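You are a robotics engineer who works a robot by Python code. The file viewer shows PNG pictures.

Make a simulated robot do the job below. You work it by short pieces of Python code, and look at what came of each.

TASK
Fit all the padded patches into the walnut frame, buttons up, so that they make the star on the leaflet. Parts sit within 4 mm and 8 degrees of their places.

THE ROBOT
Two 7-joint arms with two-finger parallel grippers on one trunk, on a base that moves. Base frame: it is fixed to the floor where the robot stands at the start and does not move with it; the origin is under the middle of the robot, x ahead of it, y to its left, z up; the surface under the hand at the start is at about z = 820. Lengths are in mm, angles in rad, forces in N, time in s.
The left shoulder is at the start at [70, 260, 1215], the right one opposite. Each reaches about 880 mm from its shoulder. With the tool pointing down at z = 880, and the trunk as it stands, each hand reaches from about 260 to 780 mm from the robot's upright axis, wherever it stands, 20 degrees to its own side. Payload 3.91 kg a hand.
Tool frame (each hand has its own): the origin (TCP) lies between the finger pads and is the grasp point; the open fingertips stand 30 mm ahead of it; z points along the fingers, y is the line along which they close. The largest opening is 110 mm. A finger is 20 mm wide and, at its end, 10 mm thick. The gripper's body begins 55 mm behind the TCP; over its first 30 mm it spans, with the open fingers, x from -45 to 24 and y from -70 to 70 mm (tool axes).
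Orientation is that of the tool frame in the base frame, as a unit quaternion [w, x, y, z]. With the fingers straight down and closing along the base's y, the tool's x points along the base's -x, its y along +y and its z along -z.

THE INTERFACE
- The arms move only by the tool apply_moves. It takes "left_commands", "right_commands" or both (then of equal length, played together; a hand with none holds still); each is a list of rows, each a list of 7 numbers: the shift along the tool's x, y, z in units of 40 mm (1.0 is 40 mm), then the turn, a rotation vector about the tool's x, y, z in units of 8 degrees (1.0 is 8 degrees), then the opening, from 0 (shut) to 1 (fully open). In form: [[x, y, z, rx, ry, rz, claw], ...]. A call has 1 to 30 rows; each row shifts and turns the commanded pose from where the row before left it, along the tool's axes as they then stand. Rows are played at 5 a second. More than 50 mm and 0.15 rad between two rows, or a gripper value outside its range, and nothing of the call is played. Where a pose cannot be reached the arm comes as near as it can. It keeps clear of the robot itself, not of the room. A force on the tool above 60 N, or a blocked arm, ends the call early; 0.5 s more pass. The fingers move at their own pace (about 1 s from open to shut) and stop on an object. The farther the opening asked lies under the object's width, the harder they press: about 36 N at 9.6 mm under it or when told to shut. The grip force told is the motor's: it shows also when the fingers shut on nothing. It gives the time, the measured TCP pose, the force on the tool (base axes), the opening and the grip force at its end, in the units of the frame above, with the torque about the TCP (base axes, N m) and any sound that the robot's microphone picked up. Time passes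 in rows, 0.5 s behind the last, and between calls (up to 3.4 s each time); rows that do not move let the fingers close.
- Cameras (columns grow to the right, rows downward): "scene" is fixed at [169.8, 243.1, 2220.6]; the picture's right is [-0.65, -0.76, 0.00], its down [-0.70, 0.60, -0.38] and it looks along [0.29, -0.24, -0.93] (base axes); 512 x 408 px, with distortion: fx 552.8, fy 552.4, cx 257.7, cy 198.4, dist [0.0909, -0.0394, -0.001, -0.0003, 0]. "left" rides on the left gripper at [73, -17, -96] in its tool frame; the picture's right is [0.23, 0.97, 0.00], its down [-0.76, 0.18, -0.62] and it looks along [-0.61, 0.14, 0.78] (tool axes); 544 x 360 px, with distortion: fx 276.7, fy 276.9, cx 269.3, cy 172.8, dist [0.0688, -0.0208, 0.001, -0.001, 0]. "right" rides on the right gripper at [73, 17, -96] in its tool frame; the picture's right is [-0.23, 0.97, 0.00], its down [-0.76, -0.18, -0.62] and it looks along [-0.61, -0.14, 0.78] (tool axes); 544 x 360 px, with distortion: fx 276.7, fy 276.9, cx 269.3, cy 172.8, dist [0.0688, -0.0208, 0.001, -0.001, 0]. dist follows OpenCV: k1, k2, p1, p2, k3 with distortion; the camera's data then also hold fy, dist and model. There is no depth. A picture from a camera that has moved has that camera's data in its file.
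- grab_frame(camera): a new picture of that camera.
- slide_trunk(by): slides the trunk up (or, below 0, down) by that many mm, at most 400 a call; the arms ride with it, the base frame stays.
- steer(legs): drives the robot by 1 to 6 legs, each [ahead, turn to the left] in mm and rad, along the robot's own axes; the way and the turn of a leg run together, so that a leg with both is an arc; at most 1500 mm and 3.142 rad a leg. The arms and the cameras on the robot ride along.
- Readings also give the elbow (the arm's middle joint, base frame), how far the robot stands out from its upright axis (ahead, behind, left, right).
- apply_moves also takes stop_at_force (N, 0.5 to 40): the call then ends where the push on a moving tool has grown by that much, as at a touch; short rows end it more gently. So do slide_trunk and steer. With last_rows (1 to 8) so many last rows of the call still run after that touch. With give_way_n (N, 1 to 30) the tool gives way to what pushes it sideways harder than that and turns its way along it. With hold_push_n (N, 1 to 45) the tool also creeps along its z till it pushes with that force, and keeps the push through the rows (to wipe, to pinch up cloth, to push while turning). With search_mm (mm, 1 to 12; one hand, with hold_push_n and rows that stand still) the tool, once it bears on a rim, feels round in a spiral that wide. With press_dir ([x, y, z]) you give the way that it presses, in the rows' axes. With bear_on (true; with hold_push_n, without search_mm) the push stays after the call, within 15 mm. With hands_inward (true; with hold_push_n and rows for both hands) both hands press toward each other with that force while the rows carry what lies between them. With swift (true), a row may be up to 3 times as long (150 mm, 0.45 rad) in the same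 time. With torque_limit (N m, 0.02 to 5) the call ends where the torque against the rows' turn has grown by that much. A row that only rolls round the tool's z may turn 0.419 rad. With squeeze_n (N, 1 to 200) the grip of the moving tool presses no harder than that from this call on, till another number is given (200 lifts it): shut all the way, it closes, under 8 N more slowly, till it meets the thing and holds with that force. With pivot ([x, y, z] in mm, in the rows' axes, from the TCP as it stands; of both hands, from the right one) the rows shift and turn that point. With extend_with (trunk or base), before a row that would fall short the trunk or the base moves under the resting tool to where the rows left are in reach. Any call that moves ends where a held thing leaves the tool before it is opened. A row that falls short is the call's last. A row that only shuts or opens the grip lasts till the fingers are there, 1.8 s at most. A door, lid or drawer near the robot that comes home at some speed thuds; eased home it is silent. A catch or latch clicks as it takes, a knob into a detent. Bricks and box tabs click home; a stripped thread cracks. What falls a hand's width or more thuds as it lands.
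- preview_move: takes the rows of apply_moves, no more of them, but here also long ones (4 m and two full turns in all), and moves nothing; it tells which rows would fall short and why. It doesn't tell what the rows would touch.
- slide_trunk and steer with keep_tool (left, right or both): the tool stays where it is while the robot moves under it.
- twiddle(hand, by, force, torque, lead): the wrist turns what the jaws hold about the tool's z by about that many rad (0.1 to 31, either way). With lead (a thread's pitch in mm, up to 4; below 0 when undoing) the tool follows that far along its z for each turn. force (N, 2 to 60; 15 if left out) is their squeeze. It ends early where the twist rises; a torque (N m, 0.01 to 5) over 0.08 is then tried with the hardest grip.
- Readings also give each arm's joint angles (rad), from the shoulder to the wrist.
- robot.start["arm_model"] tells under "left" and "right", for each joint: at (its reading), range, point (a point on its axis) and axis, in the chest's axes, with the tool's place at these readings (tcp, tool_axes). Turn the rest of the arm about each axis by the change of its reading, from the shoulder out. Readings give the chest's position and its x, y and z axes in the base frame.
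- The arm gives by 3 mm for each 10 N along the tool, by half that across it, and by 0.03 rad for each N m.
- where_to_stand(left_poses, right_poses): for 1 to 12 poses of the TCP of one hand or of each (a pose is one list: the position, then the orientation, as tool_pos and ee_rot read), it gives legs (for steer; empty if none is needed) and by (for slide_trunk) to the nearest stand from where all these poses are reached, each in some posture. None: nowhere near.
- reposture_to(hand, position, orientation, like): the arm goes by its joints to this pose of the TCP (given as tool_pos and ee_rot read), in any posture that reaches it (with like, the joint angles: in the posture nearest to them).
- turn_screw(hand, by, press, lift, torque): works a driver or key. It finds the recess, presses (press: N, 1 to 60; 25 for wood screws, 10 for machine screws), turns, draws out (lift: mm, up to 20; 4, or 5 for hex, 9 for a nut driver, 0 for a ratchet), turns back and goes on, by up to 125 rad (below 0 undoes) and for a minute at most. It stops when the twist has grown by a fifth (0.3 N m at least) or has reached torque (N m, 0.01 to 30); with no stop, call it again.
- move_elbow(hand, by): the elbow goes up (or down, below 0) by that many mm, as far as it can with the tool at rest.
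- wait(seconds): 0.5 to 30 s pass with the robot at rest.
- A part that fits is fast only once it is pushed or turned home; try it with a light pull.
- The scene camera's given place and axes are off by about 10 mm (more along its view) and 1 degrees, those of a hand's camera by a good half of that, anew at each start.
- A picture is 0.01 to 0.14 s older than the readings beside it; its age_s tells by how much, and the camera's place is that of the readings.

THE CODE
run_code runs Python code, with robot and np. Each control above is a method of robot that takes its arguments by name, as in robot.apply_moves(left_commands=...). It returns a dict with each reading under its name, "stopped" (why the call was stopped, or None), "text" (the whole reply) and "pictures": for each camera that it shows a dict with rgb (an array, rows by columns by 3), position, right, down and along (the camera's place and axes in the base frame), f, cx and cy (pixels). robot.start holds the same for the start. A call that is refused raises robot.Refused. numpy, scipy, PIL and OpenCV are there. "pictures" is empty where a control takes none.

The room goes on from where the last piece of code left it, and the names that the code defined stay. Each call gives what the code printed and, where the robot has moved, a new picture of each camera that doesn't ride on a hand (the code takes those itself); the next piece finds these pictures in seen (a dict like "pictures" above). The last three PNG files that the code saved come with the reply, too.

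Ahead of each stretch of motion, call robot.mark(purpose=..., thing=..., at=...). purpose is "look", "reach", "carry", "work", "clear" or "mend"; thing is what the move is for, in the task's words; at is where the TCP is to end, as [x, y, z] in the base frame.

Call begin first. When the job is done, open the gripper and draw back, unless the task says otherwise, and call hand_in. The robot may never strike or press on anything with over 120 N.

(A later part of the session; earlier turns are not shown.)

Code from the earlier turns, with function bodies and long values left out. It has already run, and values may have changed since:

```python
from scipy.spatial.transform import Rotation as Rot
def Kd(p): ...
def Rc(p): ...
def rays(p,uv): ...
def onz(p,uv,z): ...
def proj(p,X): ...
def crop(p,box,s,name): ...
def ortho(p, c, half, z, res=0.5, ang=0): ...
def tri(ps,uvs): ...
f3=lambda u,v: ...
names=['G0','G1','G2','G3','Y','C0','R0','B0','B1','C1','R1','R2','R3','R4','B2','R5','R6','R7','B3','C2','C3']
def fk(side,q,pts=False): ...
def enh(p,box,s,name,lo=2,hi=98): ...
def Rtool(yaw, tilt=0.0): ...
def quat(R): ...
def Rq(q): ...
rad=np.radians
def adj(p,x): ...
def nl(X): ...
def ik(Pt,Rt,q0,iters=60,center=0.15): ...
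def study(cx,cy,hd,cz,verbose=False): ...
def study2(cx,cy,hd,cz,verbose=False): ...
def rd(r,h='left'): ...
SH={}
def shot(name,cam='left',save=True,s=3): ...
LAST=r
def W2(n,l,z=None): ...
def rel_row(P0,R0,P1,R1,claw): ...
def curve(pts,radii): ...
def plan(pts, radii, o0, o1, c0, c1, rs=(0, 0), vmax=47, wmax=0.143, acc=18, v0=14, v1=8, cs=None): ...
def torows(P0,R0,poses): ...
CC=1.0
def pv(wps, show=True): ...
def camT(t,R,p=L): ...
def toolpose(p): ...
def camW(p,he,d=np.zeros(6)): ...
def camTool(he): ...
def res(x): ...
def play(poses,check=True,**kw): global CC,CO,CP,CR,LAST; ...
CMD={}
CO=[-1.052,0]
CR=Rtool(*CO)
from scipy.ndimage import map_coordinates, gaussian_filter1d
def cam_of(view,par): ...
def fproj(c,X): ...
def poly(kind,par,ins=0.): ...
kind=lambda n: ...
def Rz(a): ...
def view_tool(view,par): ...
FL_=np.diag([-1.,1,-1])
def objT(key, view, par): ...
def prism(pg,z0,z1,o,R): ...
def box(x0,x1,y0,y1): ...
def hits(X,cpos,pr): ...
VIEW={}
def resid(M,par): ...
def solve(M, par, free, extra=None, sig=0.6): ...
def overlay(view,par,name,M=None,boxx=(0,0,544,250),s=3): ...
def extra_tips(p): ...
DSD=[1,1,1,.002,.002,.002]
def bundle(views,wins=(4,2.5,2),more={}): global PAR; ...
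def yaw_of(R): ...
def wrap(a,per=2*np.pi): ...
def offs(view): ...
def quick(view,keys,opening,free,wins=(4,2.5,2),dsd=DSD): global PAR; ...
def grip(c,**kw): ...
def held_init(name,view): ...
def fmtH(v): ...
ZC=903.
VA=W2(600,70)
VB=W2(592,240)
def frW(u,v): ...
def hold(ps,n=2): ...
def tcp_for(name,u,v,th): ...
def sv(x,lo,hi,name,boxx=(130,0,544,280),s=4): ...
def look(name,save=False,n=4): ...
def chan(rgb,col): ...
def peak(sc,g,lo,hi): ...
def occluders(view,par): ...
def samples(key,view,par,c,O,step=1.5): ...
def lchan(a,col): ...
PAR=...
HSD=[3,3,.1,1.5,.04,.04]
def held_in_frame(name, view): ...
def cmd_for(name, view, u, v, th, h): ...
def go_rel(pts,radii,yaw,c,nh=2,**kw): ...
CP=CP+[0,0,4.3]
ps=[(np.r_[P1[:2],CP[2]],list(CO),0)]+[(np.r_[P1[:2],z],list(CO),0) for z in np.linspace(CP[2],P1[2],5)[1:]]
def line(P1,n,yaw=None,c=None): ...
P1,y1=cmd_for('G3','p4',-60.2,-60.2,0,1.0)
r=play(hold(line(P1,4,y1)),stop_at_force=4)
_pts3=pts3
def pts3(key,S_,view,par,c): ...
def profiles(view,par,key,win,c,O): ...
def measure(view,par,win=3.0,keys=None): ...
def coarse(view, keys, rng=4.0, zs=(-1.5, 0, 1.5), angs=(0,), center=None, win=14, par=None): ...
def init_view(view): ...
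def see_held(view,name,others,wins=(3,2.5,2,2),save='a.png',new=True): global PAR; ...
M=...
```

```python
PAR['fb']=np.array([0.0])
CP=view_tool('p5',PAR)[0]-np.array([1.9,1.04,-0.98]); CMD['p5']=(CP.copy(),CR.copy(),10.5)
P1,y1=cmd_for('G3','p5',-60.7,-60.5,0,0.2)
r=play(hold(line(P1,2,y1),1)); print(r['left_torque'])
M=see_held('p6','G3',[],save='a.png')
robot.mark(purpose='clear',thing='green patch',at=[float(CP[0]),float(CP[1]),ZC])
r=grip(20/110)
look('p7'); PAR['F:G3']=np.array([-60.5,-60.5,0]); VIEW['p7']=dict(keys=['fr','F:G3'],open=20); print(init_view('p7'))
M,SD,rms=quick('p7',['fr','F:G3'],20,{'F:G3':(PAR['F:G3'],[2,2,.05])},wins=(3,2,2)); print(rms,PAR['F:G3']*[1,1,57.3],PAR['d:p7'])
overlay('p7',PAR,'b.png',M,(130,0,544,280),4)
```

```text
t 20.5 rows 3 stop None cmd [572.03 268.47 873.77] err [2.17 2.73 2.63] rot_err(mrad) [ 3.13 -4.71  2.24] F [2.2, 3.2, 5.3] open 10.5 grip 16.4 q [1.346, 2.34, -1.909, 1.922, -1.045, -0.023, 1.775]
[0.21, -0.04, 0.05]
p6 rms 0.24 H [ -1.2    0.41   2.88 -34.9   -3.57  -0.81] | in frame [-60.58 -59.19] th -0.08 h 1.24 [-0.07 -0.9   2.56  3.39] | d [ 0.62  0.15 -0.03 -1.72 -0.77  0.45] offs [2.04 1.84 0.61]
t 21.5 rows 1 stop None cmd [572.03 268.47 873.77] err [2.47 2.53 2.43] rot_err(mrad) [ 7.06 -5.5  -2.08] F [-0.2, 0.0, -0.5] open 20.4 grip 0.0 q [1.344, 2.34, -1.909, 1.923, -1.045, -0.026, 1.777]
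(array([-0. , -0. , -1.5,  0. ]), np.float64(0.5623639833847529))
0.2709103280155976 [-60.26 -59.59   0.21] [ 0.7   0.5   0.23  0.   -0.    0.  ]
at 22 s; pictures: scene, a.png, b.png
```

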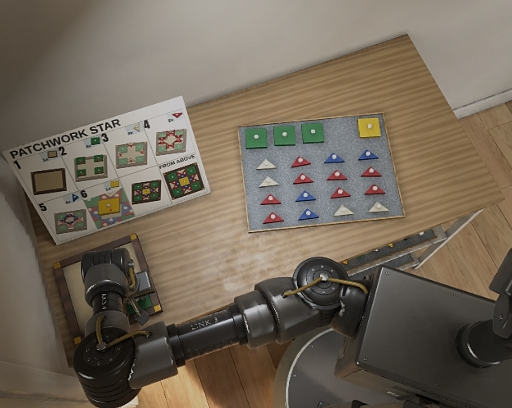

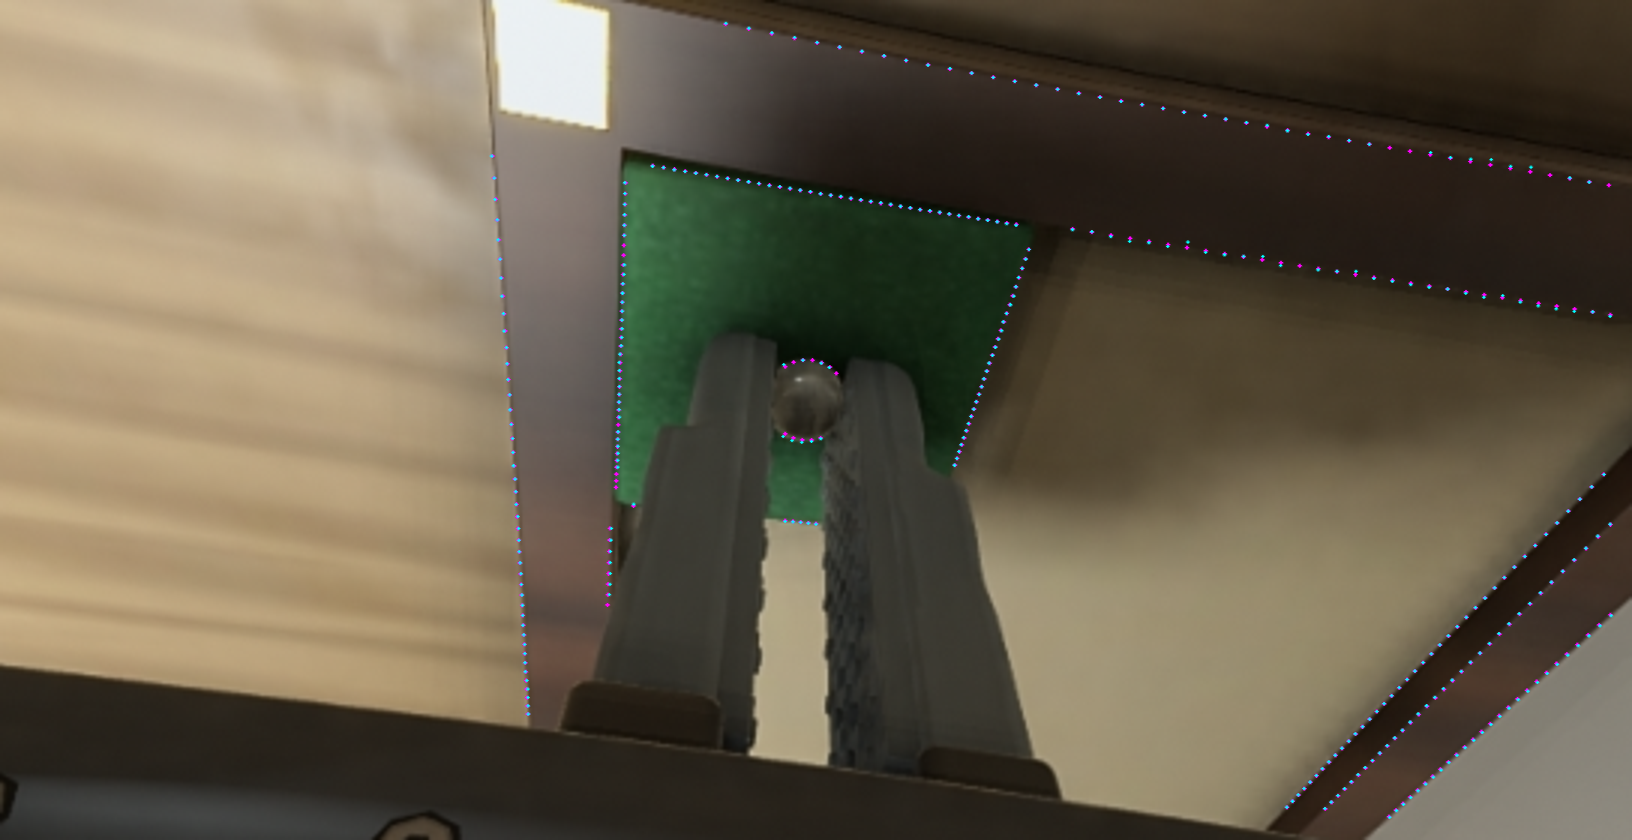

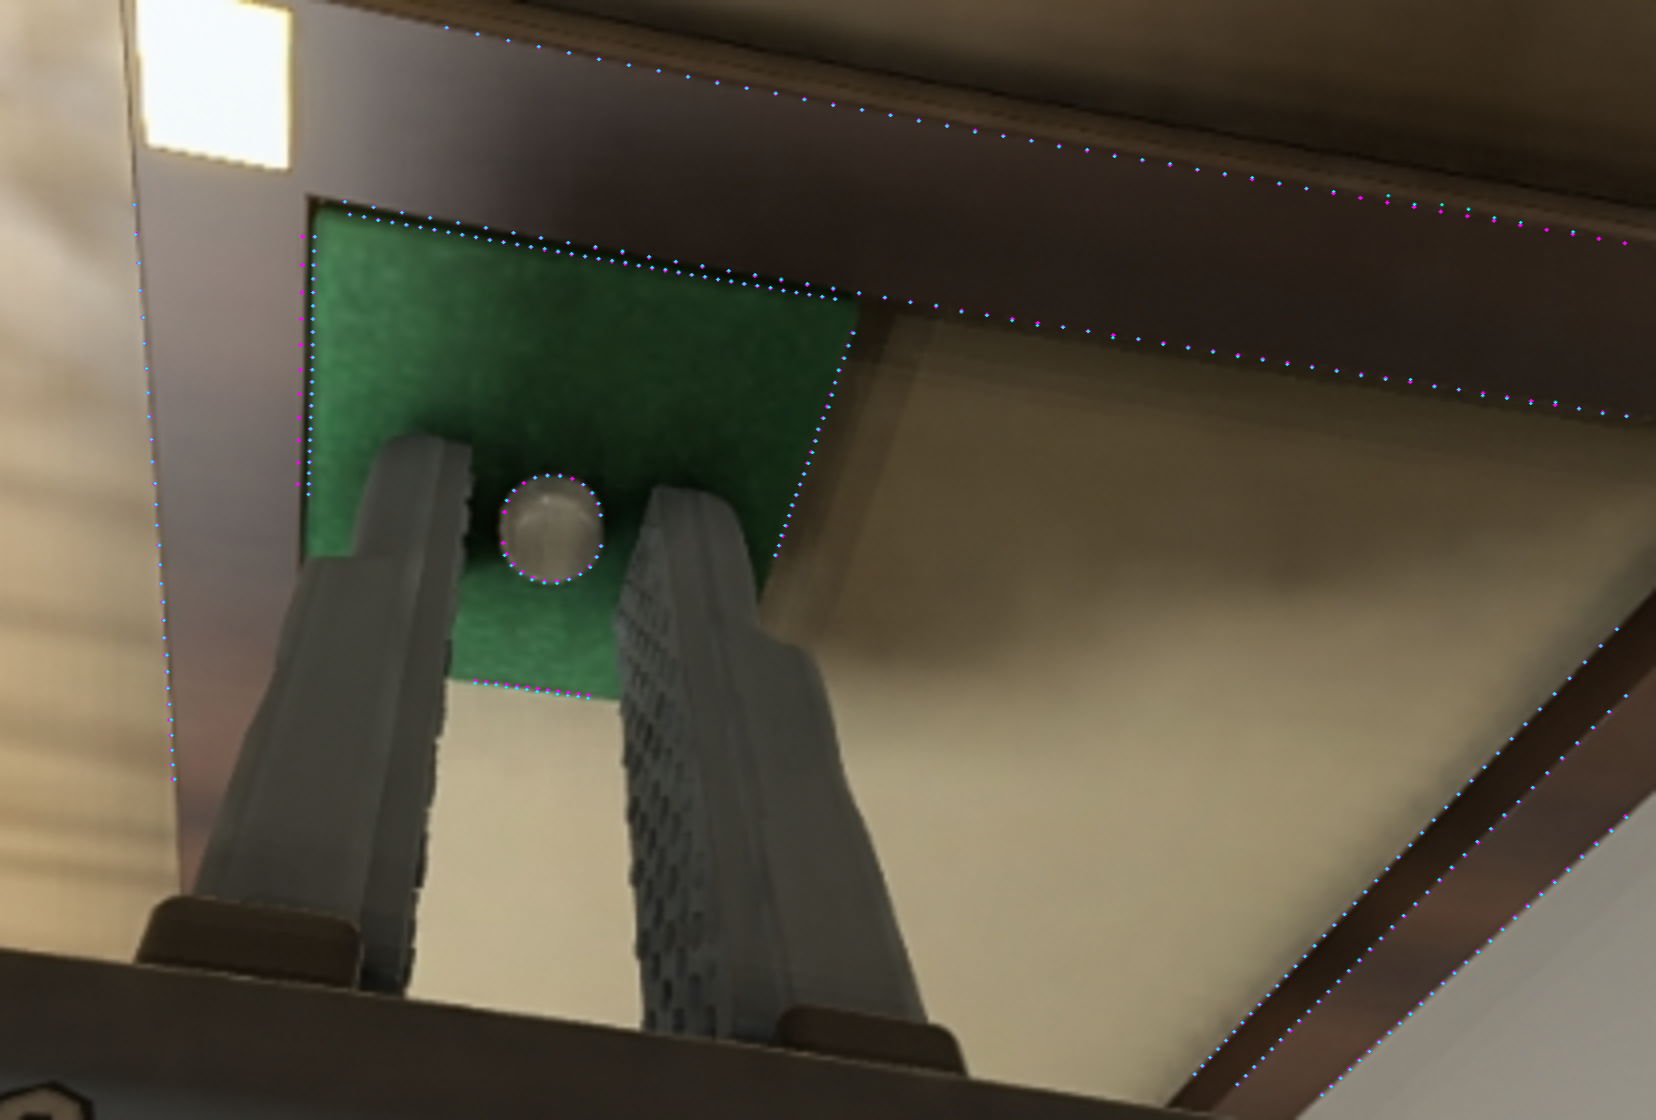

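```python
for v in ['h1','g1','g2','p1','p2','p3','p4','p5','p7']:
    P_,R_=view_tool(v,PAR); print(v,P_-CMD[v][0],Rot.from_matrix(R_@CMD[v][1].T).as_rotvec()*1e3)
```

```text
h1 [-2.62  0.66 -0.82] [ 2.62 -2.04 -1.01]
g1 [-0.79 -1.01  0.32] [ 3.67 -0.07 -2.38]
g2 [-1.71 -0.07  0.32] [-1.12 -2.59 -3.02]
p1 [ 2.2   1.67 -2.08] [-7.15  0.2  -6.36]
p2 [ 1.11  1.26 -0.9 ] [-4.49  0.25  3.06]
p3 [ 1.56  0.91 -0.84] [-7.13  0.81  1.89]
p4 [ 1.9   1.04 -0.98] [-3.45 -0.06  3.19]
p5 [ 1.9   1.04 -0.98] [-2.19 -1.4   1.14]
p7 [2.39 1.72 0.42] [ 6.99 -5.24  0.92]
at 22 s; pictures: none, as the robot has not moved
```

```python
OFT=np.array([-1.7,0,-0.3]); OFF=np.array([1.6,1.1,-1.0]); ZTIP=34.0; OPEN=20/110
left=[k for k in names if k!='G3']; placed=['G3']; NV=[0]
def vname(s): NV[0]+=1; return f'{s}{NV[0]}'
def grasp_pose(name,rel,dx=0.0,tilt=0.0):
    # rel: hand yaw minus patch heading; dx: button's place along the hand's forward axis
    v=PAR['T:'+name]; yaw=v[2]+rel; top=np.r_[v[:2],PAR['ztray'][0]+PAR['t'][0]]
    return top+[0,0,ZTIP]-Rz(yaw)@[dx,0,0],yaw
def route(a,b):
    # via points between tray and frame (a: tray end, b: frame end)
    return [VA,VB]
def see_tray(view,name,opening,save='a.png'):
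    global PAR
    look(view); keys=['T:'+k for k in left]; VIEW[view]=dict(keys=keys,open=opening); PAR['d:'+view]=np.zeros(6)
    good=[k for k in keys if k in KNOWN]
    try:
        G,sc=coarse(view,good); PAR['d:'+view][:3]=-G[:3]
    except Exception as e: G=None
    for k in keys:
        if k not in KNOWN and np.linalg.norm(PAR[k][:2]-CP[:2])<130:
            try:
                g,sc=coarse(view,[k],rng=4.0,zs=(0,),angs=rad(np.arange(-6,6.1,1.5)),center=np.r_[PAR[k][:2],830]); PAR[k]=PAR[k]+[g[0],g[1],g[3]]
            except Exception: pass
    P0={k:PAR[k].copy() for k in keys}
    for win in (3,2.5,2):
        M=measure(view,PAR,win); fr_={'d:'+view:(0,DSD)}
        for m in M: fr_[m[1]]=(P0[m[1]],[.4,.4,.01] if m[1] in KNOWN else [3,3,.08])
        PAR,SD,rms=solve(M,PAR,fr_)
    for m in M:
        if len(m[2])>45 and np.linalg.norm(PAR[m[1]][:2]-CP[:2])<110: KNOWN.add(m[1])
    P_,R_=view_tool(view,PAR); o,R=objT('T:'+name,view,PAR)
    print(view,'rms %.2f'%rms,'top in hand',(R_@FL_).T@(o+[0,0,PAR['t'][0]]-P_),'rel %.1f'%np.degrees(wrap(yaw_of(R_)-PAR['T:'+name][2])),'offs',offs(view)[0],'moved',(PAR['T:'+name]-P0['T:'+name])*[1,1,57.3])
    if save: overlay(view,PAR,save,M,(0,0,544,250),3)
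KNOWN={'T:'+k for k in ['G0','G1','G2','Y','R0','B0','B1','R1','R2','R4','B2']}
def reach(name,rel,label,dx=0.0,up=13):
    P1,yaw=grasp_pose(name,rel,dx); Pc=P1-OFT
    robot.mark(purpose='reach',thing=label,at=[float(x) for x in P1])
    pts=[CP,np.r_[CP[:2],ZC-3],np.r_[VB,ZC-3],np.r_[VA,ZC-3],np.r_[Pc[:2],ZC-3],Pc+[0,0,up]]
    ps=hold(plan(pts,[12,120,120,20],CO,[yaw,0],CC,OPEN,rs=(18,10),v0=8),1)
    r=play(ps); view=vname('h'); see_tray(view,name,20); return view
v=reach('G2',0,'green patch')
```

```text
t 25.6 rows 19 stop None cmd [ 623.36 -381.82  880.56] err [ 4.24  1.92 -0.06] rot_err(mrad) [ 0.56 -4.44  2.47] F [0.1, -0.2, -0.2] open 20.4 grip 0.1 q [1.628, 0.67, -1.981, 1.283, -1.225, 0.143, 2.578]
h1 rms 0.18 top in hand [ -3.83  -3.22 -45.73] rel -0.0 offs [ 3.09 -0.12 -1.56] moved [-0.1  -0.06  0.17]
at 26 s; pictures: scene, a.png
```

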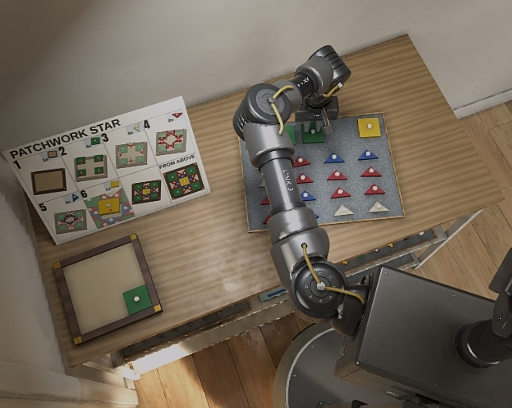

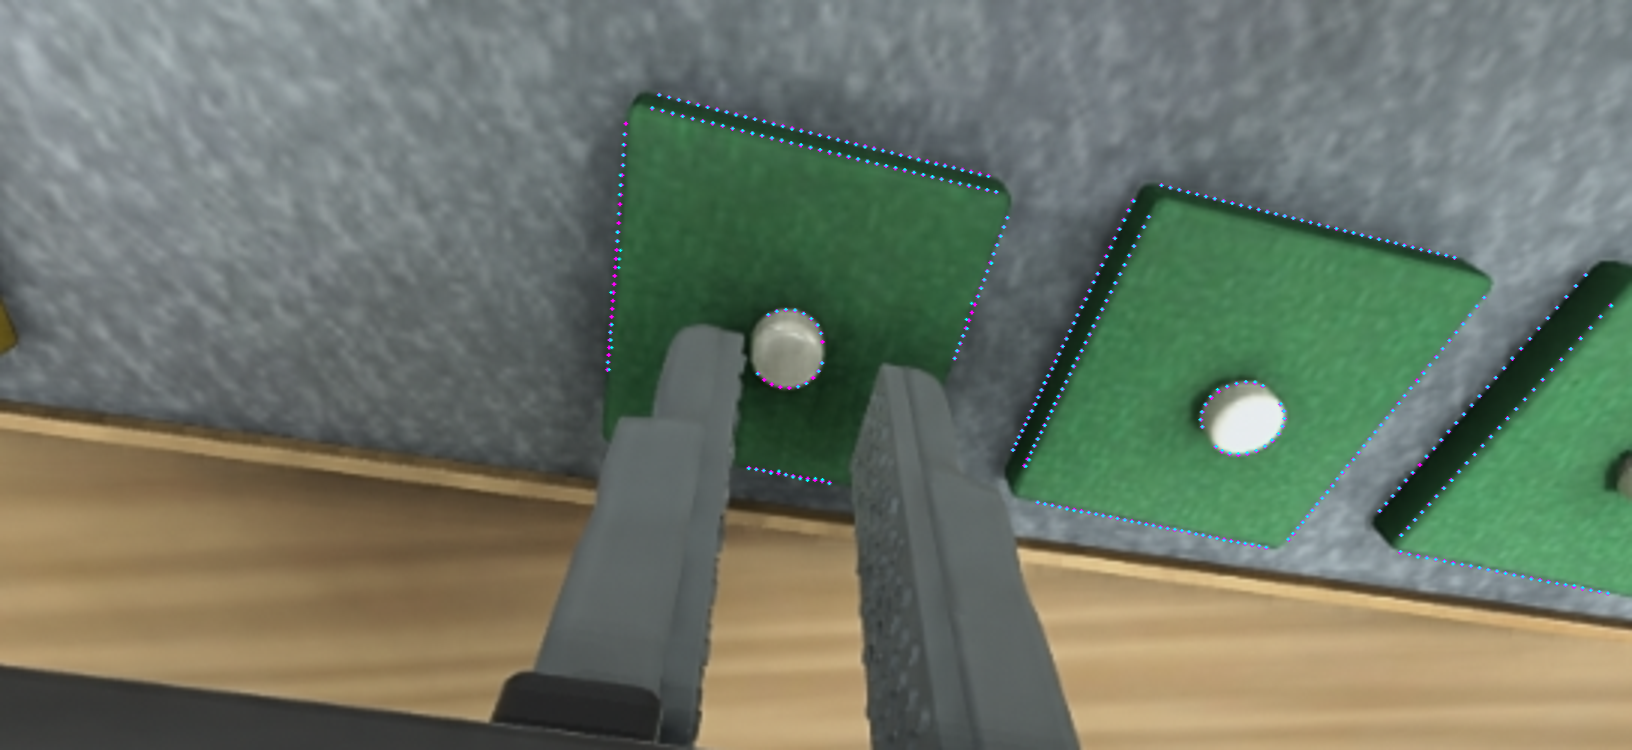

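```python
NV[0]=100
def descend_grip(name,rel,view,dx=0.0,sq=20,check=True):
    global OFT
    P1,yaw=grasp_pose(name,rel,dx); d,dy=offs(view); OFT=d.copy(); Pc=P1-d; yaw=CO[0]+wrap(yaw-dy-CO[0])
    a=np.r_[Pc[:2],CP[2]-2.5]; big=np.linalg.norm(Pc[:2]-CP[:2])>2.0
    if not big: a[2]=CP[2]-5
    ps=[(a,[yaw,CO[1]],CC),((a+Pc)/2-[0,0,0.7],[yaw,CO[1]],CC),(Pc,[yaw,CO[1]],CC)] if big else [(a,[yaw,CO[1]],CC),(Pc,[yaw,CO[1]],CC)]
    r=play(ps)
    v2=vname('g'); see_tray(v2,name,20,save=None)
    r=grip(0.0,squeeze_n=sq)
    held_init(name,v2); left.remove(name); v3=vname('c'); look(v3); h0=PAR['H:'+name].copy()
    VIEW[v3]=dict(keys=['T:'+k for k in left]+['H:'+name],open=11.5); PAR['d:'+v3]=np.zeros(6)
    PAR['d:'+v3][:3]=view_tool(v2,PAR)[0]-toolpose(SH[v3])[0]
    M,SD,rms=quick(v3,VIEW[v3]['keys'],11.5,{'H:'+name:(h0,HSD)},wins=(4,3,2))
    print(v3,'rms %.2f'%rms,'H',fmtH(PAR['H:'+name])); overlay(v3,PAR,'b.png',M,(170,20,380,200),6)
descend_grip('G2',0,'h1')
```

```text
t 26.5 rows 3 stop None cmd [ 618.47 -381.77  868.82] err [2.53 0.27 0.58] rot_err(mrad) [-0.1  -6.32  1.99] F [0.5, 0.3, -0.4] open 20.4 grip 0.0 q [1.606, 0.668, -1.976, 1.29, -1.21, 0.126, 2.59]
g101 rms 0.20 top in hand [ -0.24   0.15 -35.25] rel 0.1 offs [ 3.07 -0.34 -0.31] moved [ 0.02  0.1  -0.11]
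t 27.4 rows 1 stop None cmd [ 618.47 -381.77  868.82] err [2.73 0.07 0.48] rot_err(mrad) [ 0.56 -4.44  1.99] F [1.3, -0.2, -0.2] open 10.5 grip 17.8 q [1.604, 0.667, -1.974, 1.285, -1.211, 0.126, 2.587]
c102 rms 0.15 H [ -0.4    0.3   -0.24 -34.95  -0.75  -0.67]
at 27 s; pictures: scene, b.png
```

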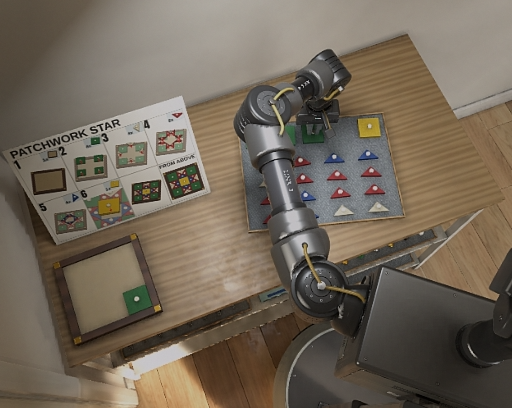

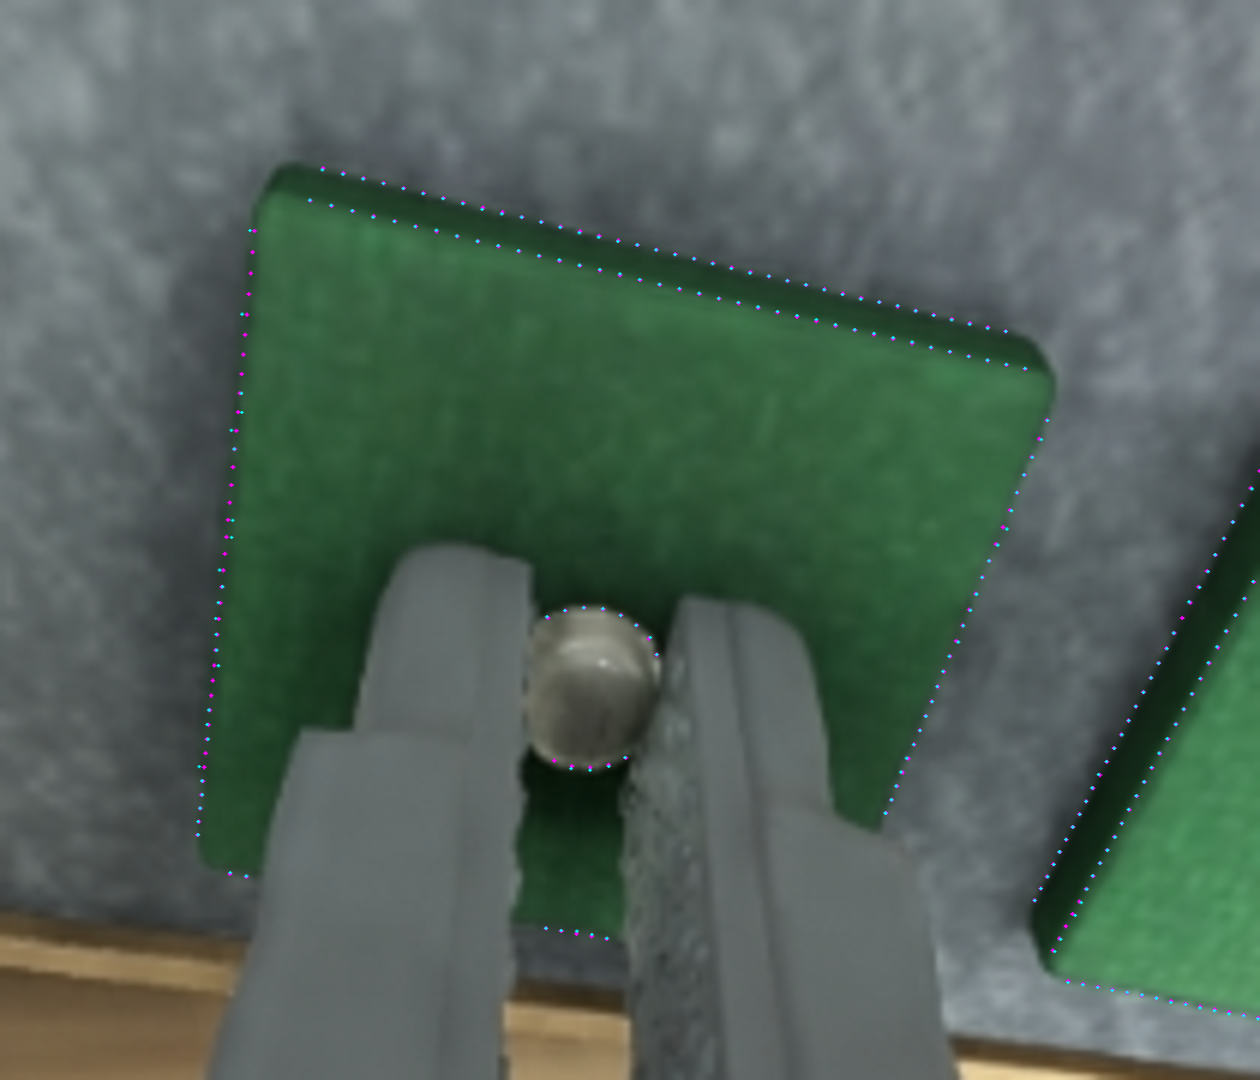

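```python
OFF=np.array([2.0,1.2,-0.8])
def carry(name,u,v,th,label,h=14,yaw_hint=None,save='a.png'):
    hh=PAR['H:'+name]; yaw=PAR['fr'][2]+th-hh[2]; yaw=yaw_hint+wrap(yaw-yaw_hint) if yaw_hint is not None else CO[0]+wrap(yaw-CO[0])
    P1=np.r_[frW(u,v)-(Rz(yaw)@[hh[0],hh[1],0])[:2],PAR['ff'][0]+PAR['t'][0]-hh[3]]; Pc=P1-OFF
    robot.mark(purpose='carry',thing=label,at=[float(x) for x in P1])
    pts=[CP,np.r_[CP[:2],ZC],np.r_[VA,ZC],np.r_[VB,ZC],np.r_[Pc[:2],ZC],Pc+[0,0,h]]
    r=play(hold(plan(pts,[16,120,120,14],CO,[yaw,0],0,0,rs=(28,10),v0=6),2))
    assert r['left_opening']>8 and not r['stopped']
    view=vname('p'); look(view); VIEW[view]=dict(keys=['fr','H:'+name]+['F:'+k for k in placed],open=11.5); PAR['d:'+view]=np.zeros(6)
    init_held(view,name); see_held(view,name,placed,new=False,save=save); return view
def init_held(view,name):
    o,R=objT('H:'+name,view,PAR)
    g,sc=coarse(view,['H:'+name],rng=2.0,zs=(0,),angs=rad(np.arange(-12,12.1,1)),center=o,win=22)
    P_,R_=view_tool(view,PAR); loc=(R_@FL_).T@g[:3]; PAR['H:'+name]=PAR['H:'+name]+[loc[0],loc[1],g[3],0,0,0]
v=carry('G2',57.5,-57.5,0,'green patch')
print(nl(np.array(LAST['left_elbow'])))
```

```text
t 31.7 rows 19 stop None cmd [683.32 231.75 888.  ] err [1.58 0.95 0.5 ] rot_err(mrad) [ 0.96 -6.25 -1.63] F [0.2, -0.4, -0.6] open 10.4 grip 18.4 q [1.216, 2.066, -1.744, 1.625, -1.073, 0.136, 1.862]
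p103 rms 0.25 H [ -0.27   0.39  -0.25 -35.46  -1.08  -0.26] | in frame [ 58.93 -58.28] th -0.09 h 14.55 [14.32 13.9  14.78 15.2 ] | d [ 0.34 -1.68  0.87  1.78  0.57 -2.43] offs [ 2.81 -0.27  0.27]
[[358.88 448.05]]
at 32 s; pictures: scene, a.png
```

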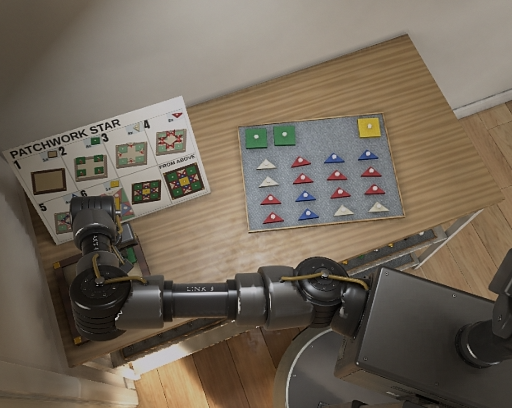

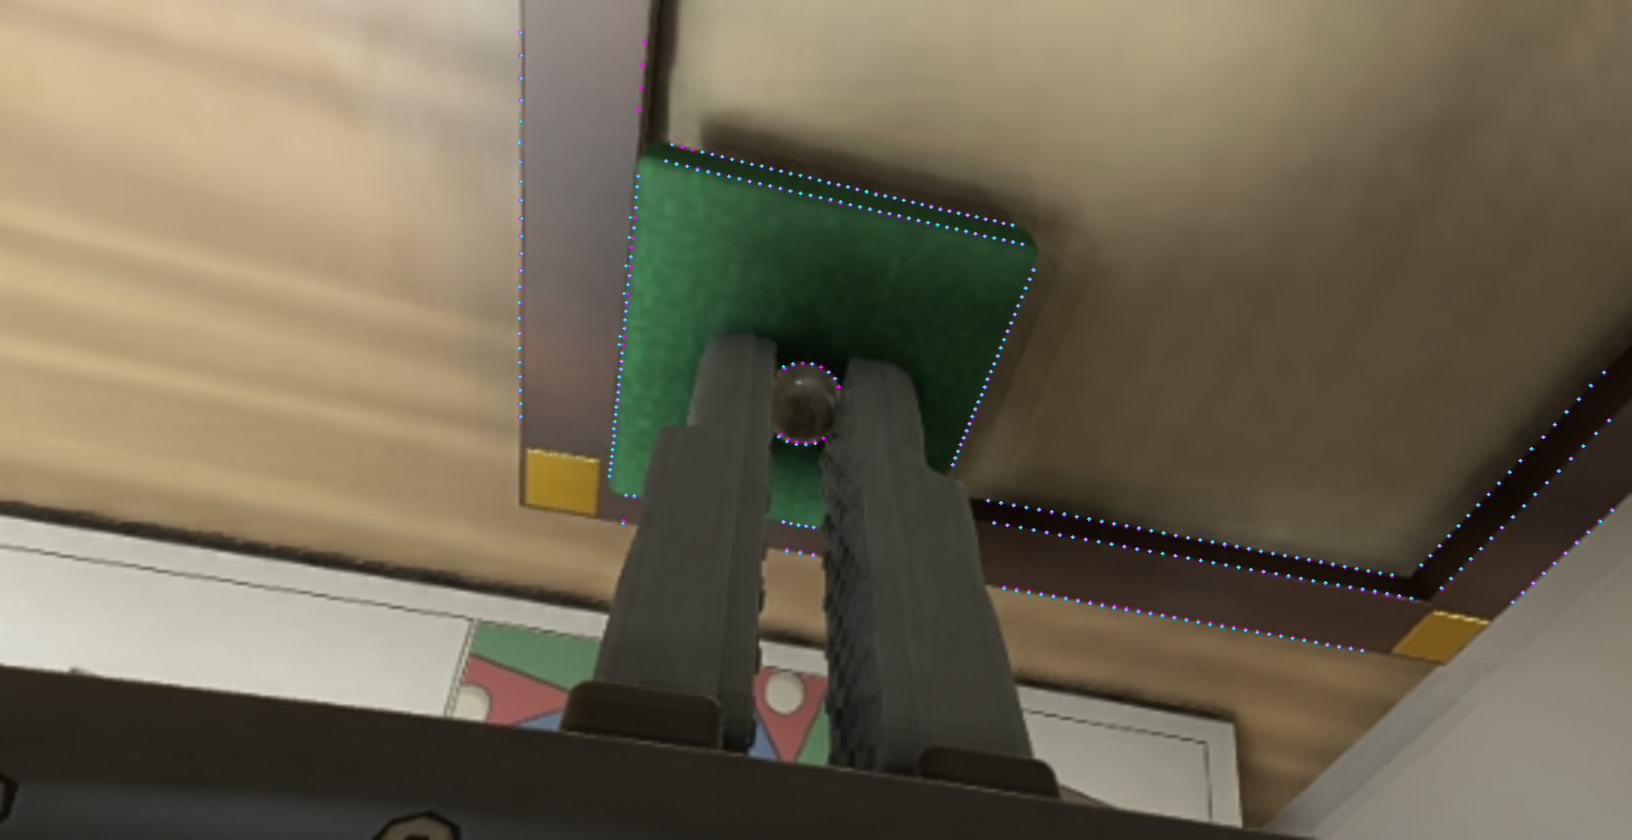

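```python
enh(SH[v],(160,0,260,70),14,'a.png',0,99); enh(SH[v],(420,130,544,230),12,'b.png',0,90)
overlay(v,PAR,'c.png',None,(160,0,260,70),14)
```

```text
at 32 s; pictures: a.png, b.png, c.png
```

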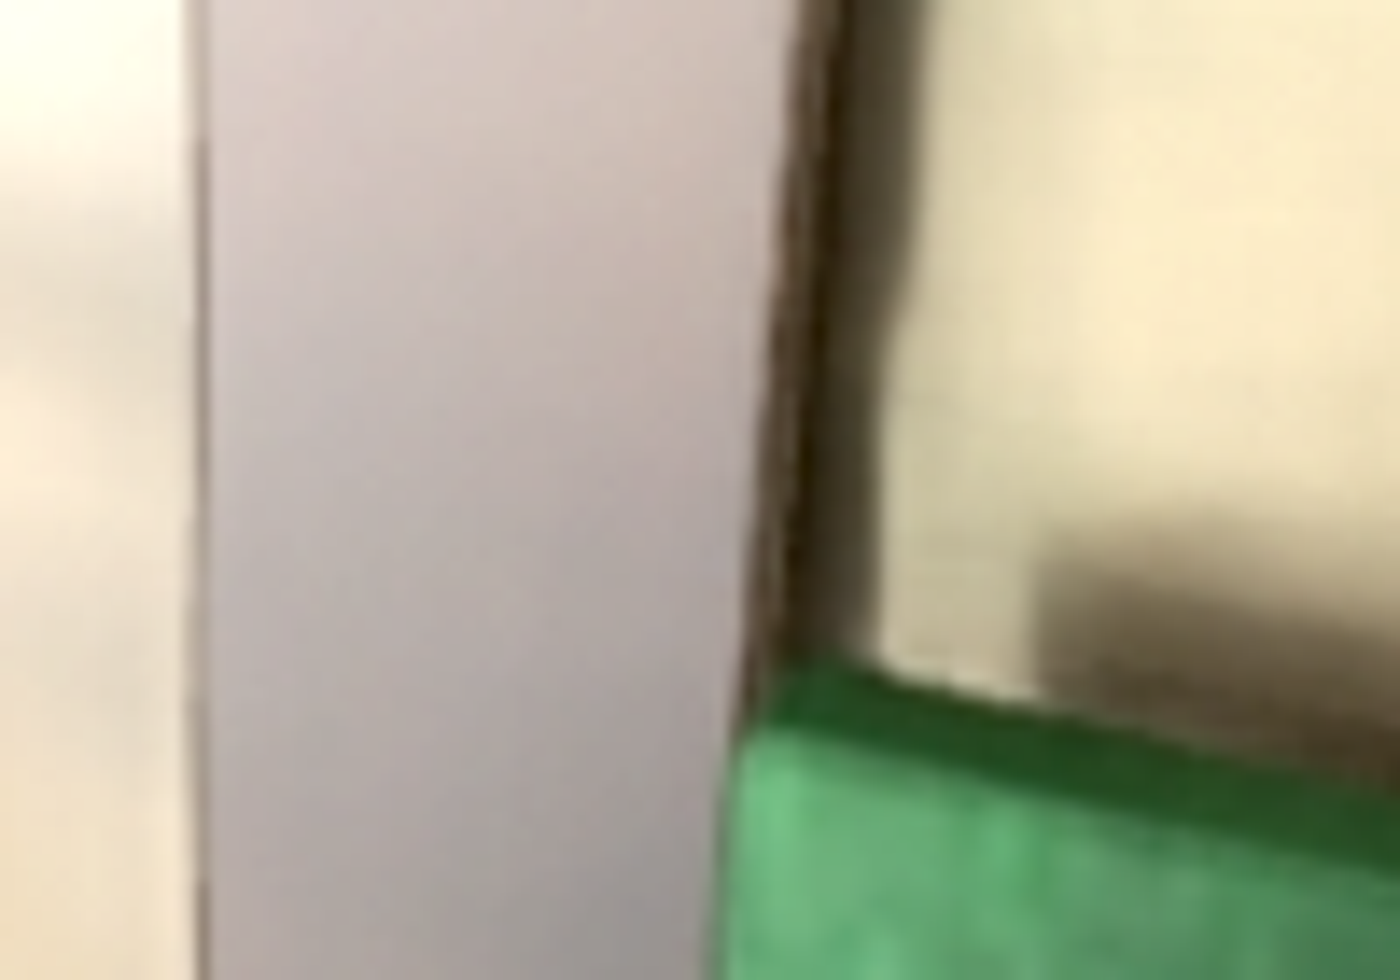

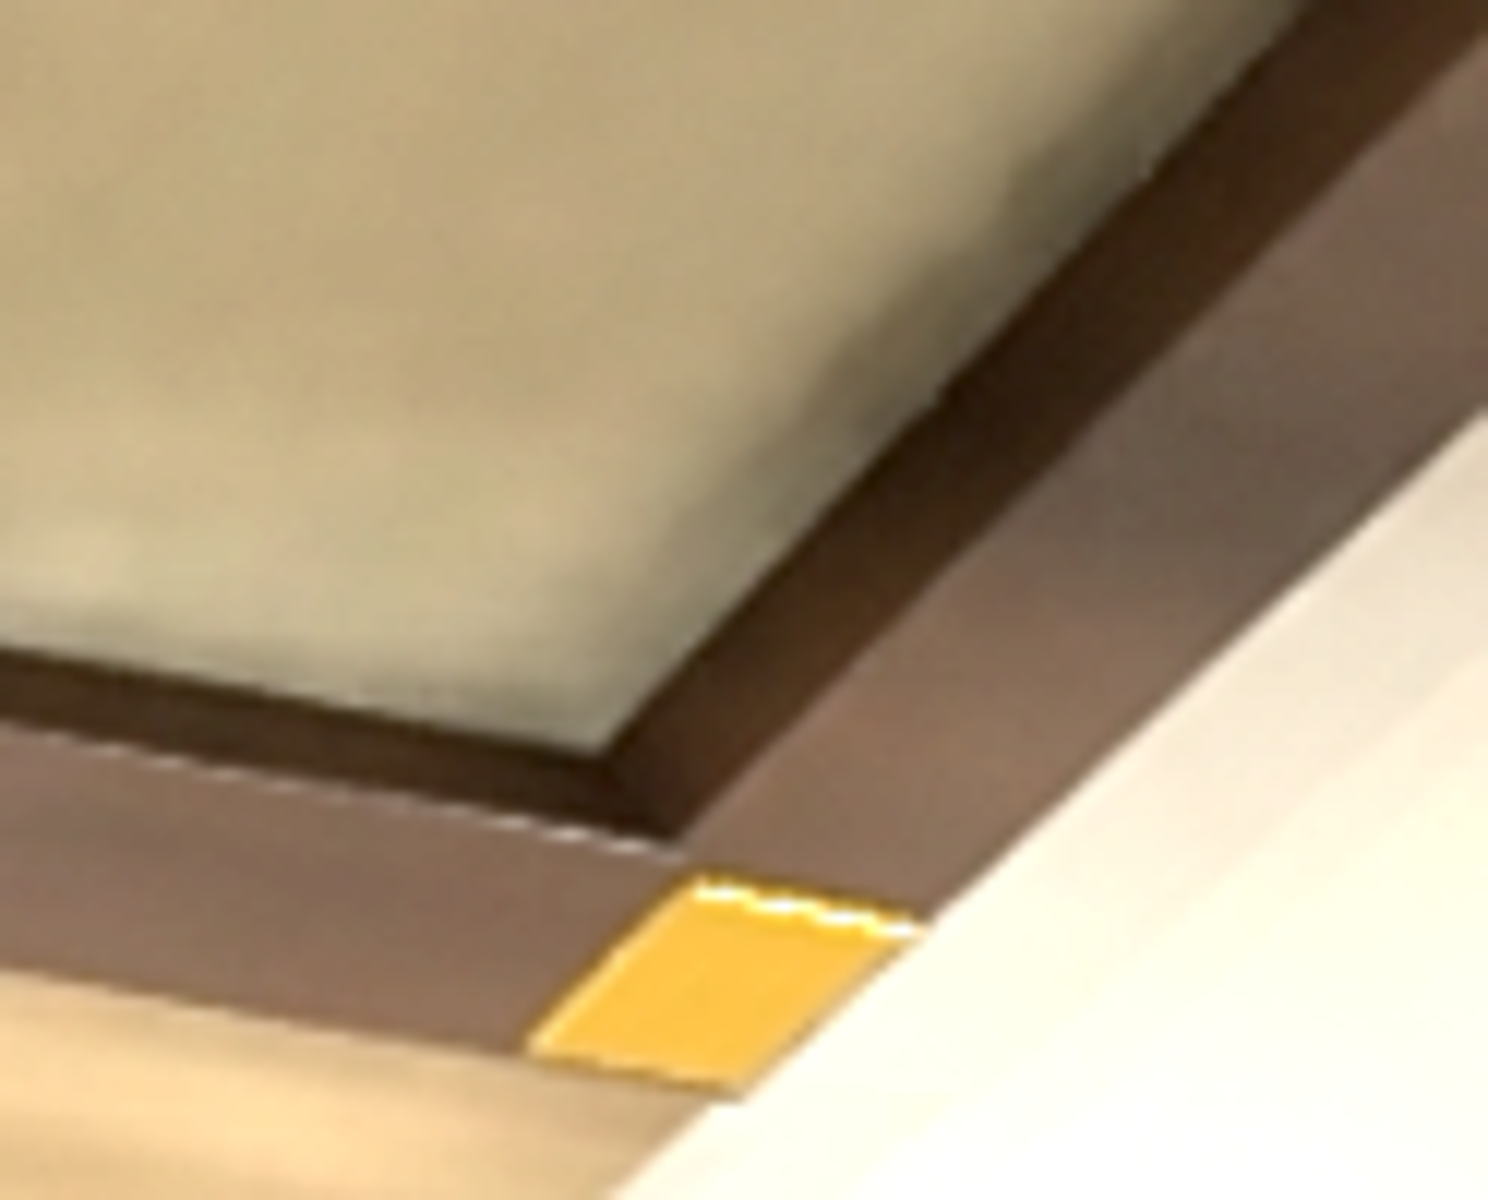

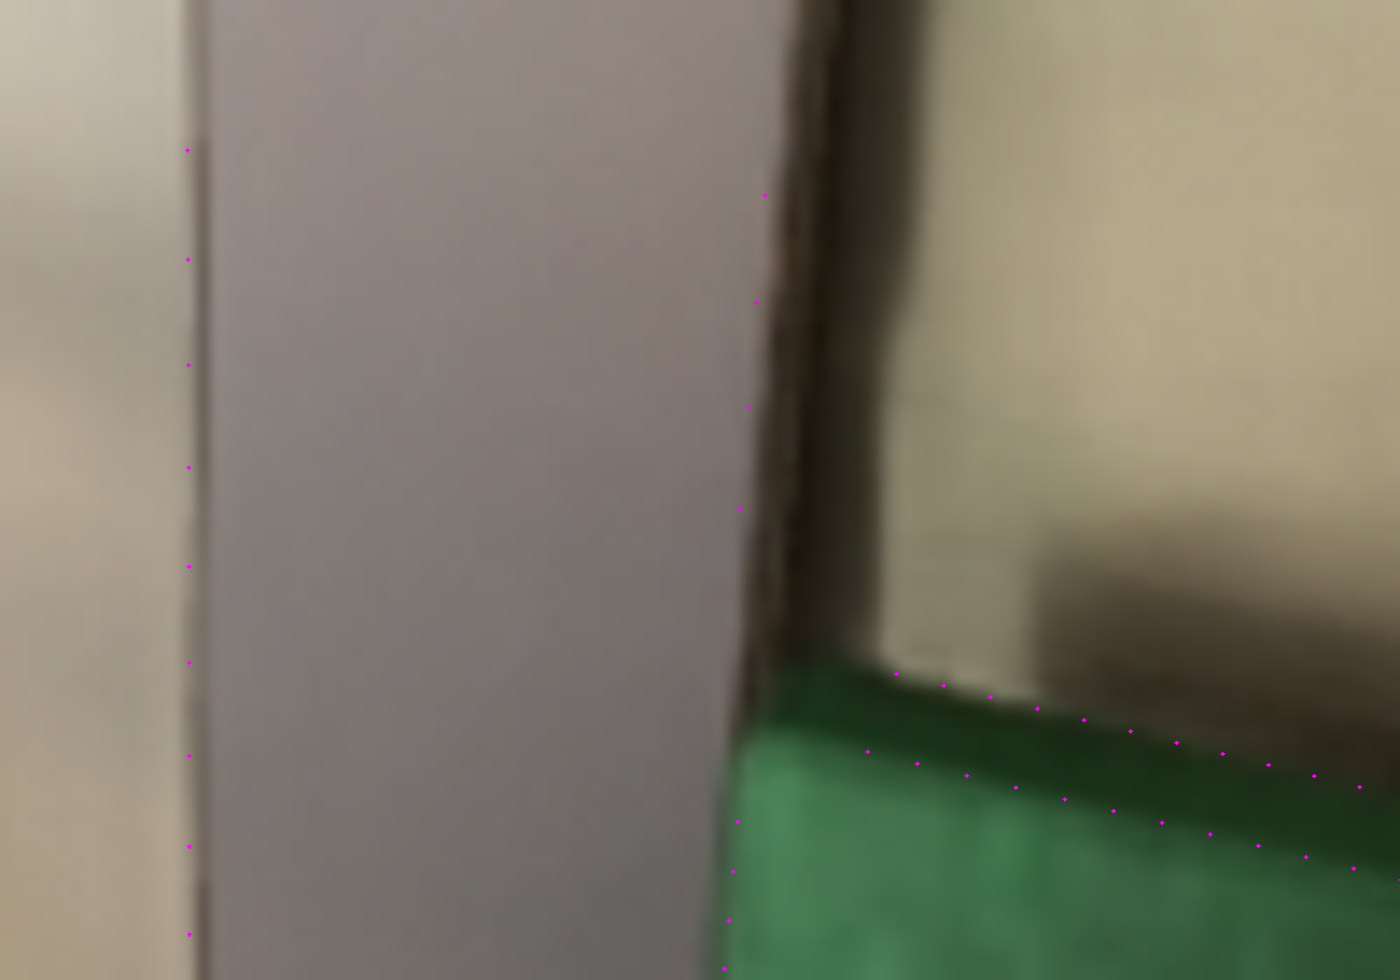

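```python
import inspect
_prof=profiles
def profiles(view,par,key,win,c,O):
    rgb=SH[view].get('f32',SH[view]['rgb']).astype(float); g=np.arange(-win-3,win+3.01,0.25); D=lambda a:gaussian_filter1d(a,2.2,axis=1,order=1)*4
    S_=samples(key,view,par,c,O)
    if len(S_)<4: return None
    X,T=pts3(key,S_,view,par,c); uv=fproj(c,X); tv=fproj(c,X+T*0.5)-uv; tv/=np.linalg.norm(tv,axis=1)[:,None]; nv=np.c_[tv[:,1],-tv[:,0]]
    o,R=objT(key,view,par); N=np.cross(T,R[:,2]); nv*=np.sign(((fproj(c,X+N*0.5)-uv)*nv).sum(1))[:,None]
    pr=0; ty=S_[:,0]
    for dt in (-2,-1,0,1,2):
        w=np.where((ty>=3),0.3,1.0 if key=='fr' else 0.7)[:,None,None]
        Q=uv[:,None]+g[None,:,None]*nv[:,None]+dt*w*tv[:,None]
        pr=pr+np.stack([map_coordinates(rgb[...,k],[Q[...,1],Q[...,0]],order=1,mode='nearest') for k in range(3)],-1)/5
    lum=pr@np.array([.3,.55,.15]); dll=D(np.log(lum+8)); mag=np.linalg.norm(D(pr),axis=-1)/1.7; col=lambda b:b[:,None]
    if key=='fr':
        cl=R.T@(c['position']-o); d=cl[0]*np.cos(S_[:,1]*np.pi/2)+cl[1]*np.sin(S_[:,1]*np.pi/2); fi=par['fi'][0]; dw=D(chan(pr,'W'))
        s1=np.where(col(ty==2),np.where(col(d>par['fo'][0]),dw/0.006,np.maximum(dw/0.02,dll/0.08)),np.maximum(-dw/0.008,-dll/0.2))
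        s1=np.where(col(ty==1),-dll/0.1,s1); s1=np.where(col((ty==0)&(d<fi)),np.maximum(-dw/0.015,dll/0.07),s1)
    else:
        k=key[2]
        if k=='C':
            s1=np.where(col(ty==0),np.maximum(-dll/0.03,dll/0.06),np.where(col(ty==1),np.abs(dll)/0.04,np.where(col(ty==2),-dll/0.04,mag/3)))
        else:
            dc=D(chan(pr,k)); s1=np.where(col(ty==0),-D(lchan(pr,k))/3,-dc/0.018)
            s1=np.where(col(ty==2),-dll/0.05,s1); s1=np.where(col(ty>=3),dc/0.018,s1)
    return S_,X,uv,nv,g,s1,mag
def pts3(key,S_,view,par,c):
    if key!='fr': return _pts3(key,S_,view,par,c)
    o,R=objT(key,view,par); cl=R.T@(c['position']-o); ty=S_[:,0].astype(int); ei=S_[:,1]; fr=S_[:,2]; b=par['fb'][0]
    a=ei*np.pi/2; N=np.c_[np.cos(a),np.sin(a),0*a]; T=np.c_[-N[:,1],N[:,0],0*a]; Z=np.array([0,0,1.])
    h=np.where(ty==2,par['fo'][0]-b,np.where(ty==1,par['fi'][0],par['fi'][0]+b)); z=np.where(ty==1,par['ff'][0],par['fz'][0]-b)
    X=N*h[:,None]+T*((2*fr-1)*90)[:,None]+Z*z[:,None]; No=N*np.where(ty==2,1,-1)[:,None]
    m=np.cross(T,X-cl); m/=np.linalg.norm(m,axis=1)[:,None]; m*=np.sign((m*No).sum(1))[:,None]
    vis=((cl-X)*No).sum(1)>b; m[vis]=(0.45*No+0.89*Z)[vis]; m[ty==1]=0
    return (X+b*m)@R.T+o,T@R.T
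PAR['fb']=np.array([0.5]); PAR['fi']=np.array([90.1])
VIEW['h1']['keys']=['T:'+k for k in left]+['T:G2']
BV=['l1','l2','h1','g1','g101','l0','p1','p2','p4','p7','p103']
PAR['H:G3']=np.array([-1.42,0.11,rad(2.92),-34.35,rad(-3.24),rad(-0.67)])
M=bundle(BV,(3,2.5,2,2),{'H:G3':(PAR['H:G3'],[3,3,.1,2,.2,.2]),'fb':(0.5,0.15)})
def edge_stats(M):
    for m,r in zip(M,resid(M,PAR)):
        if m[1]=='fr' or m[1][0]=='F':
            print(m[0],m[1],' '.join(f"[{int(t)},{int(e)}] {np.median(r[(m[2][:,0]==t)&(m[2][:,1]==e)]):+.2f}({((m[2][:,0]==t)&(m[2][:,1]==e)).sum()})" for t,e in sorted(set(map(tuple,m[2][:,:2])))))
edge_stats(M); print(held_in_frame('G2','p103'))
```

```text
rms 0.18360879597320942 n 4749
he [-6.33  3.48  9.92  2.73  1.98  4.99] +- [0.25 0.26 0.35 0.84 0.87 2.2 ]
sq [59.47] +- [0.12]
H [29.31] +- [0.13]
bo [2.42] +- [0.09]
t [8.26] +- [0.05]
ztray [824.94] +- [0.73]
br [5.85] +- [0.04]
bh [9.25] +- [0.1]
bt [6.04] +- [0.18]
tw [9.44] +- [0.17]
d:l1 [-0.16  1.34 -0.6   1.96  0.37 -1.62] +- [0.73 0.68 0.67 1.36 1.46 1.16]
d:l2 [ 0.96 -0.35  1.   -0.55 -2.15  0.98] +- [0.65 0.69 0.7  1.48 1.52 1.11]
d:h1 [-0.62 -0.05  0.06 -0.68  0.32 -0.67] +- [0.48 0.47 0.51 1.34 1.44 1.11]
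d:g1 [ 0.08 -0.51  0.28  1.56  1.19 -0.17] +- [0.49 0.49 0.51 1.1  1.29 1.1 ]
d:g101 [-0.28 -0.42 -0.82  0.69  1.4   1.09] +- [0.47 0.47 0.52 1.27 1.39 1.11]
d:l0 [ 0.08  0.26 -0.76  1.07 -0.3   0.03] +- [0.62 0.58 0.7  1.24 1.58 1.13]
d:p1 [ 0.7   0.81 -1.2  -2.69  0.15  0.18] +- [0.43 0.45 0.45 1.66 1.18 1.01]
d:p2 [-0.75 -0.4   0.79 -2.69 -0.77 -0.36] +- [0.43 0.45 0.45 1.68 1.22 1.03]
d:p4 [ 0.19  0.09 -0.24 -1.2   0.09  1.91] +- [0.42 0.44 0.45 1.49 1.26 1.02]
d:p7 [ 0.22  0.66  0.51 -0.26 -0.31  0.48] +- [0.42 0.43 0.47 1.5  1.25 1.03]
d:p103 [-0.44 -1.43  0.69  2.09  0.04 -1.55] +- [0.5  0.49 0.45 1.56 1.73 1.34]
fr [649.47 307.11 -19.63] +- [0.57 0.48 0.13]
fi [90.23] +- [0.21]
fo [107.47] +- [0.25]
fz [837.88] +- [0.65]
ff [830.32] +- [0.66]
H:G3 [ -1.31   0.09   2.98 -34.53  -3.07  -0.65] +- [0.26 0.17 0.15 0.43 0.31 0.16]
F:G3 [-59.95 -59.52   0.2 ] +- [0.18 0.19 0.14]
H:G2 [ -0.15   0.39  -0.19 -35.69  -1.04  -0.16] +- [0.27 0.18 0.19 0.45 0.51 0.27]
fb [0.09] +- [0.11]
l0 fr [0,0] -0.17(60) [0,1] +0.18(27) [0,2] +0.00(58) [0,3] +0.11(54) [1,0] +0.08(60) [1,1] -0.09(27) [2,0] +0.03(60) [2,1] -0.00(28) [2,2] -0.07(26) [2,3] -0.08(60)
p1 fr [0,1] +0.15(45) [0,2] -0.15(57) [0,3] +0.27(22) [1,1] -0.00(51) [2,1] -0.43(38) [2,2] +0.28(29) [2,3] -0.01(51)
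p2 fr [0,1] +0.16(41) [0,2] -0.27(43) [0,3] +0.17(6) [1,1] -0.03(47) [2,1] -0.10(33) [2,2] +0.25(33) [2,3] -0.02(48)
p4 fr [0,1] +0.14(33) [0,2] -0.48(47) [0,3] +0.19(35) [1,1] -0.03(40) [2,1] -0.15(26) [2,2] +0.28(31) [2,3] -0.16(44)
p7 fr [0,1] +0.14(34) [0,2] -0.23(51) [0,3] +0.31(11) [1,1] -0.03(39) [2,1] -0.11(27) [2,2] +0.22(39) [2,3] -0.10(29)
p7 F:G3 [0,0] +0.15(21) [0,2] +0.08(22) [0,3] -0.38(12) [2,1] -0.06(37) [3,0] -0.36(11) [4,0] -0.20(7)
p103 fr [0,0] +0.01(35) [0,1] +0.07(16) [0,3] +0.22(4) [1,0] +0.16(34) [1,1] +0.09(18) [2,0] -0.20(35) [2,1] -0.16(10) [2,3] +0.06(23)
(array([ 59.04, -58.31]), np.float64(-0.0012618093885778947), np.float64(13.817250440920702), array([13.58, 13.24, 14.05, 14.39]))
at 32 s; pictures: none, as the robot has not moved
```

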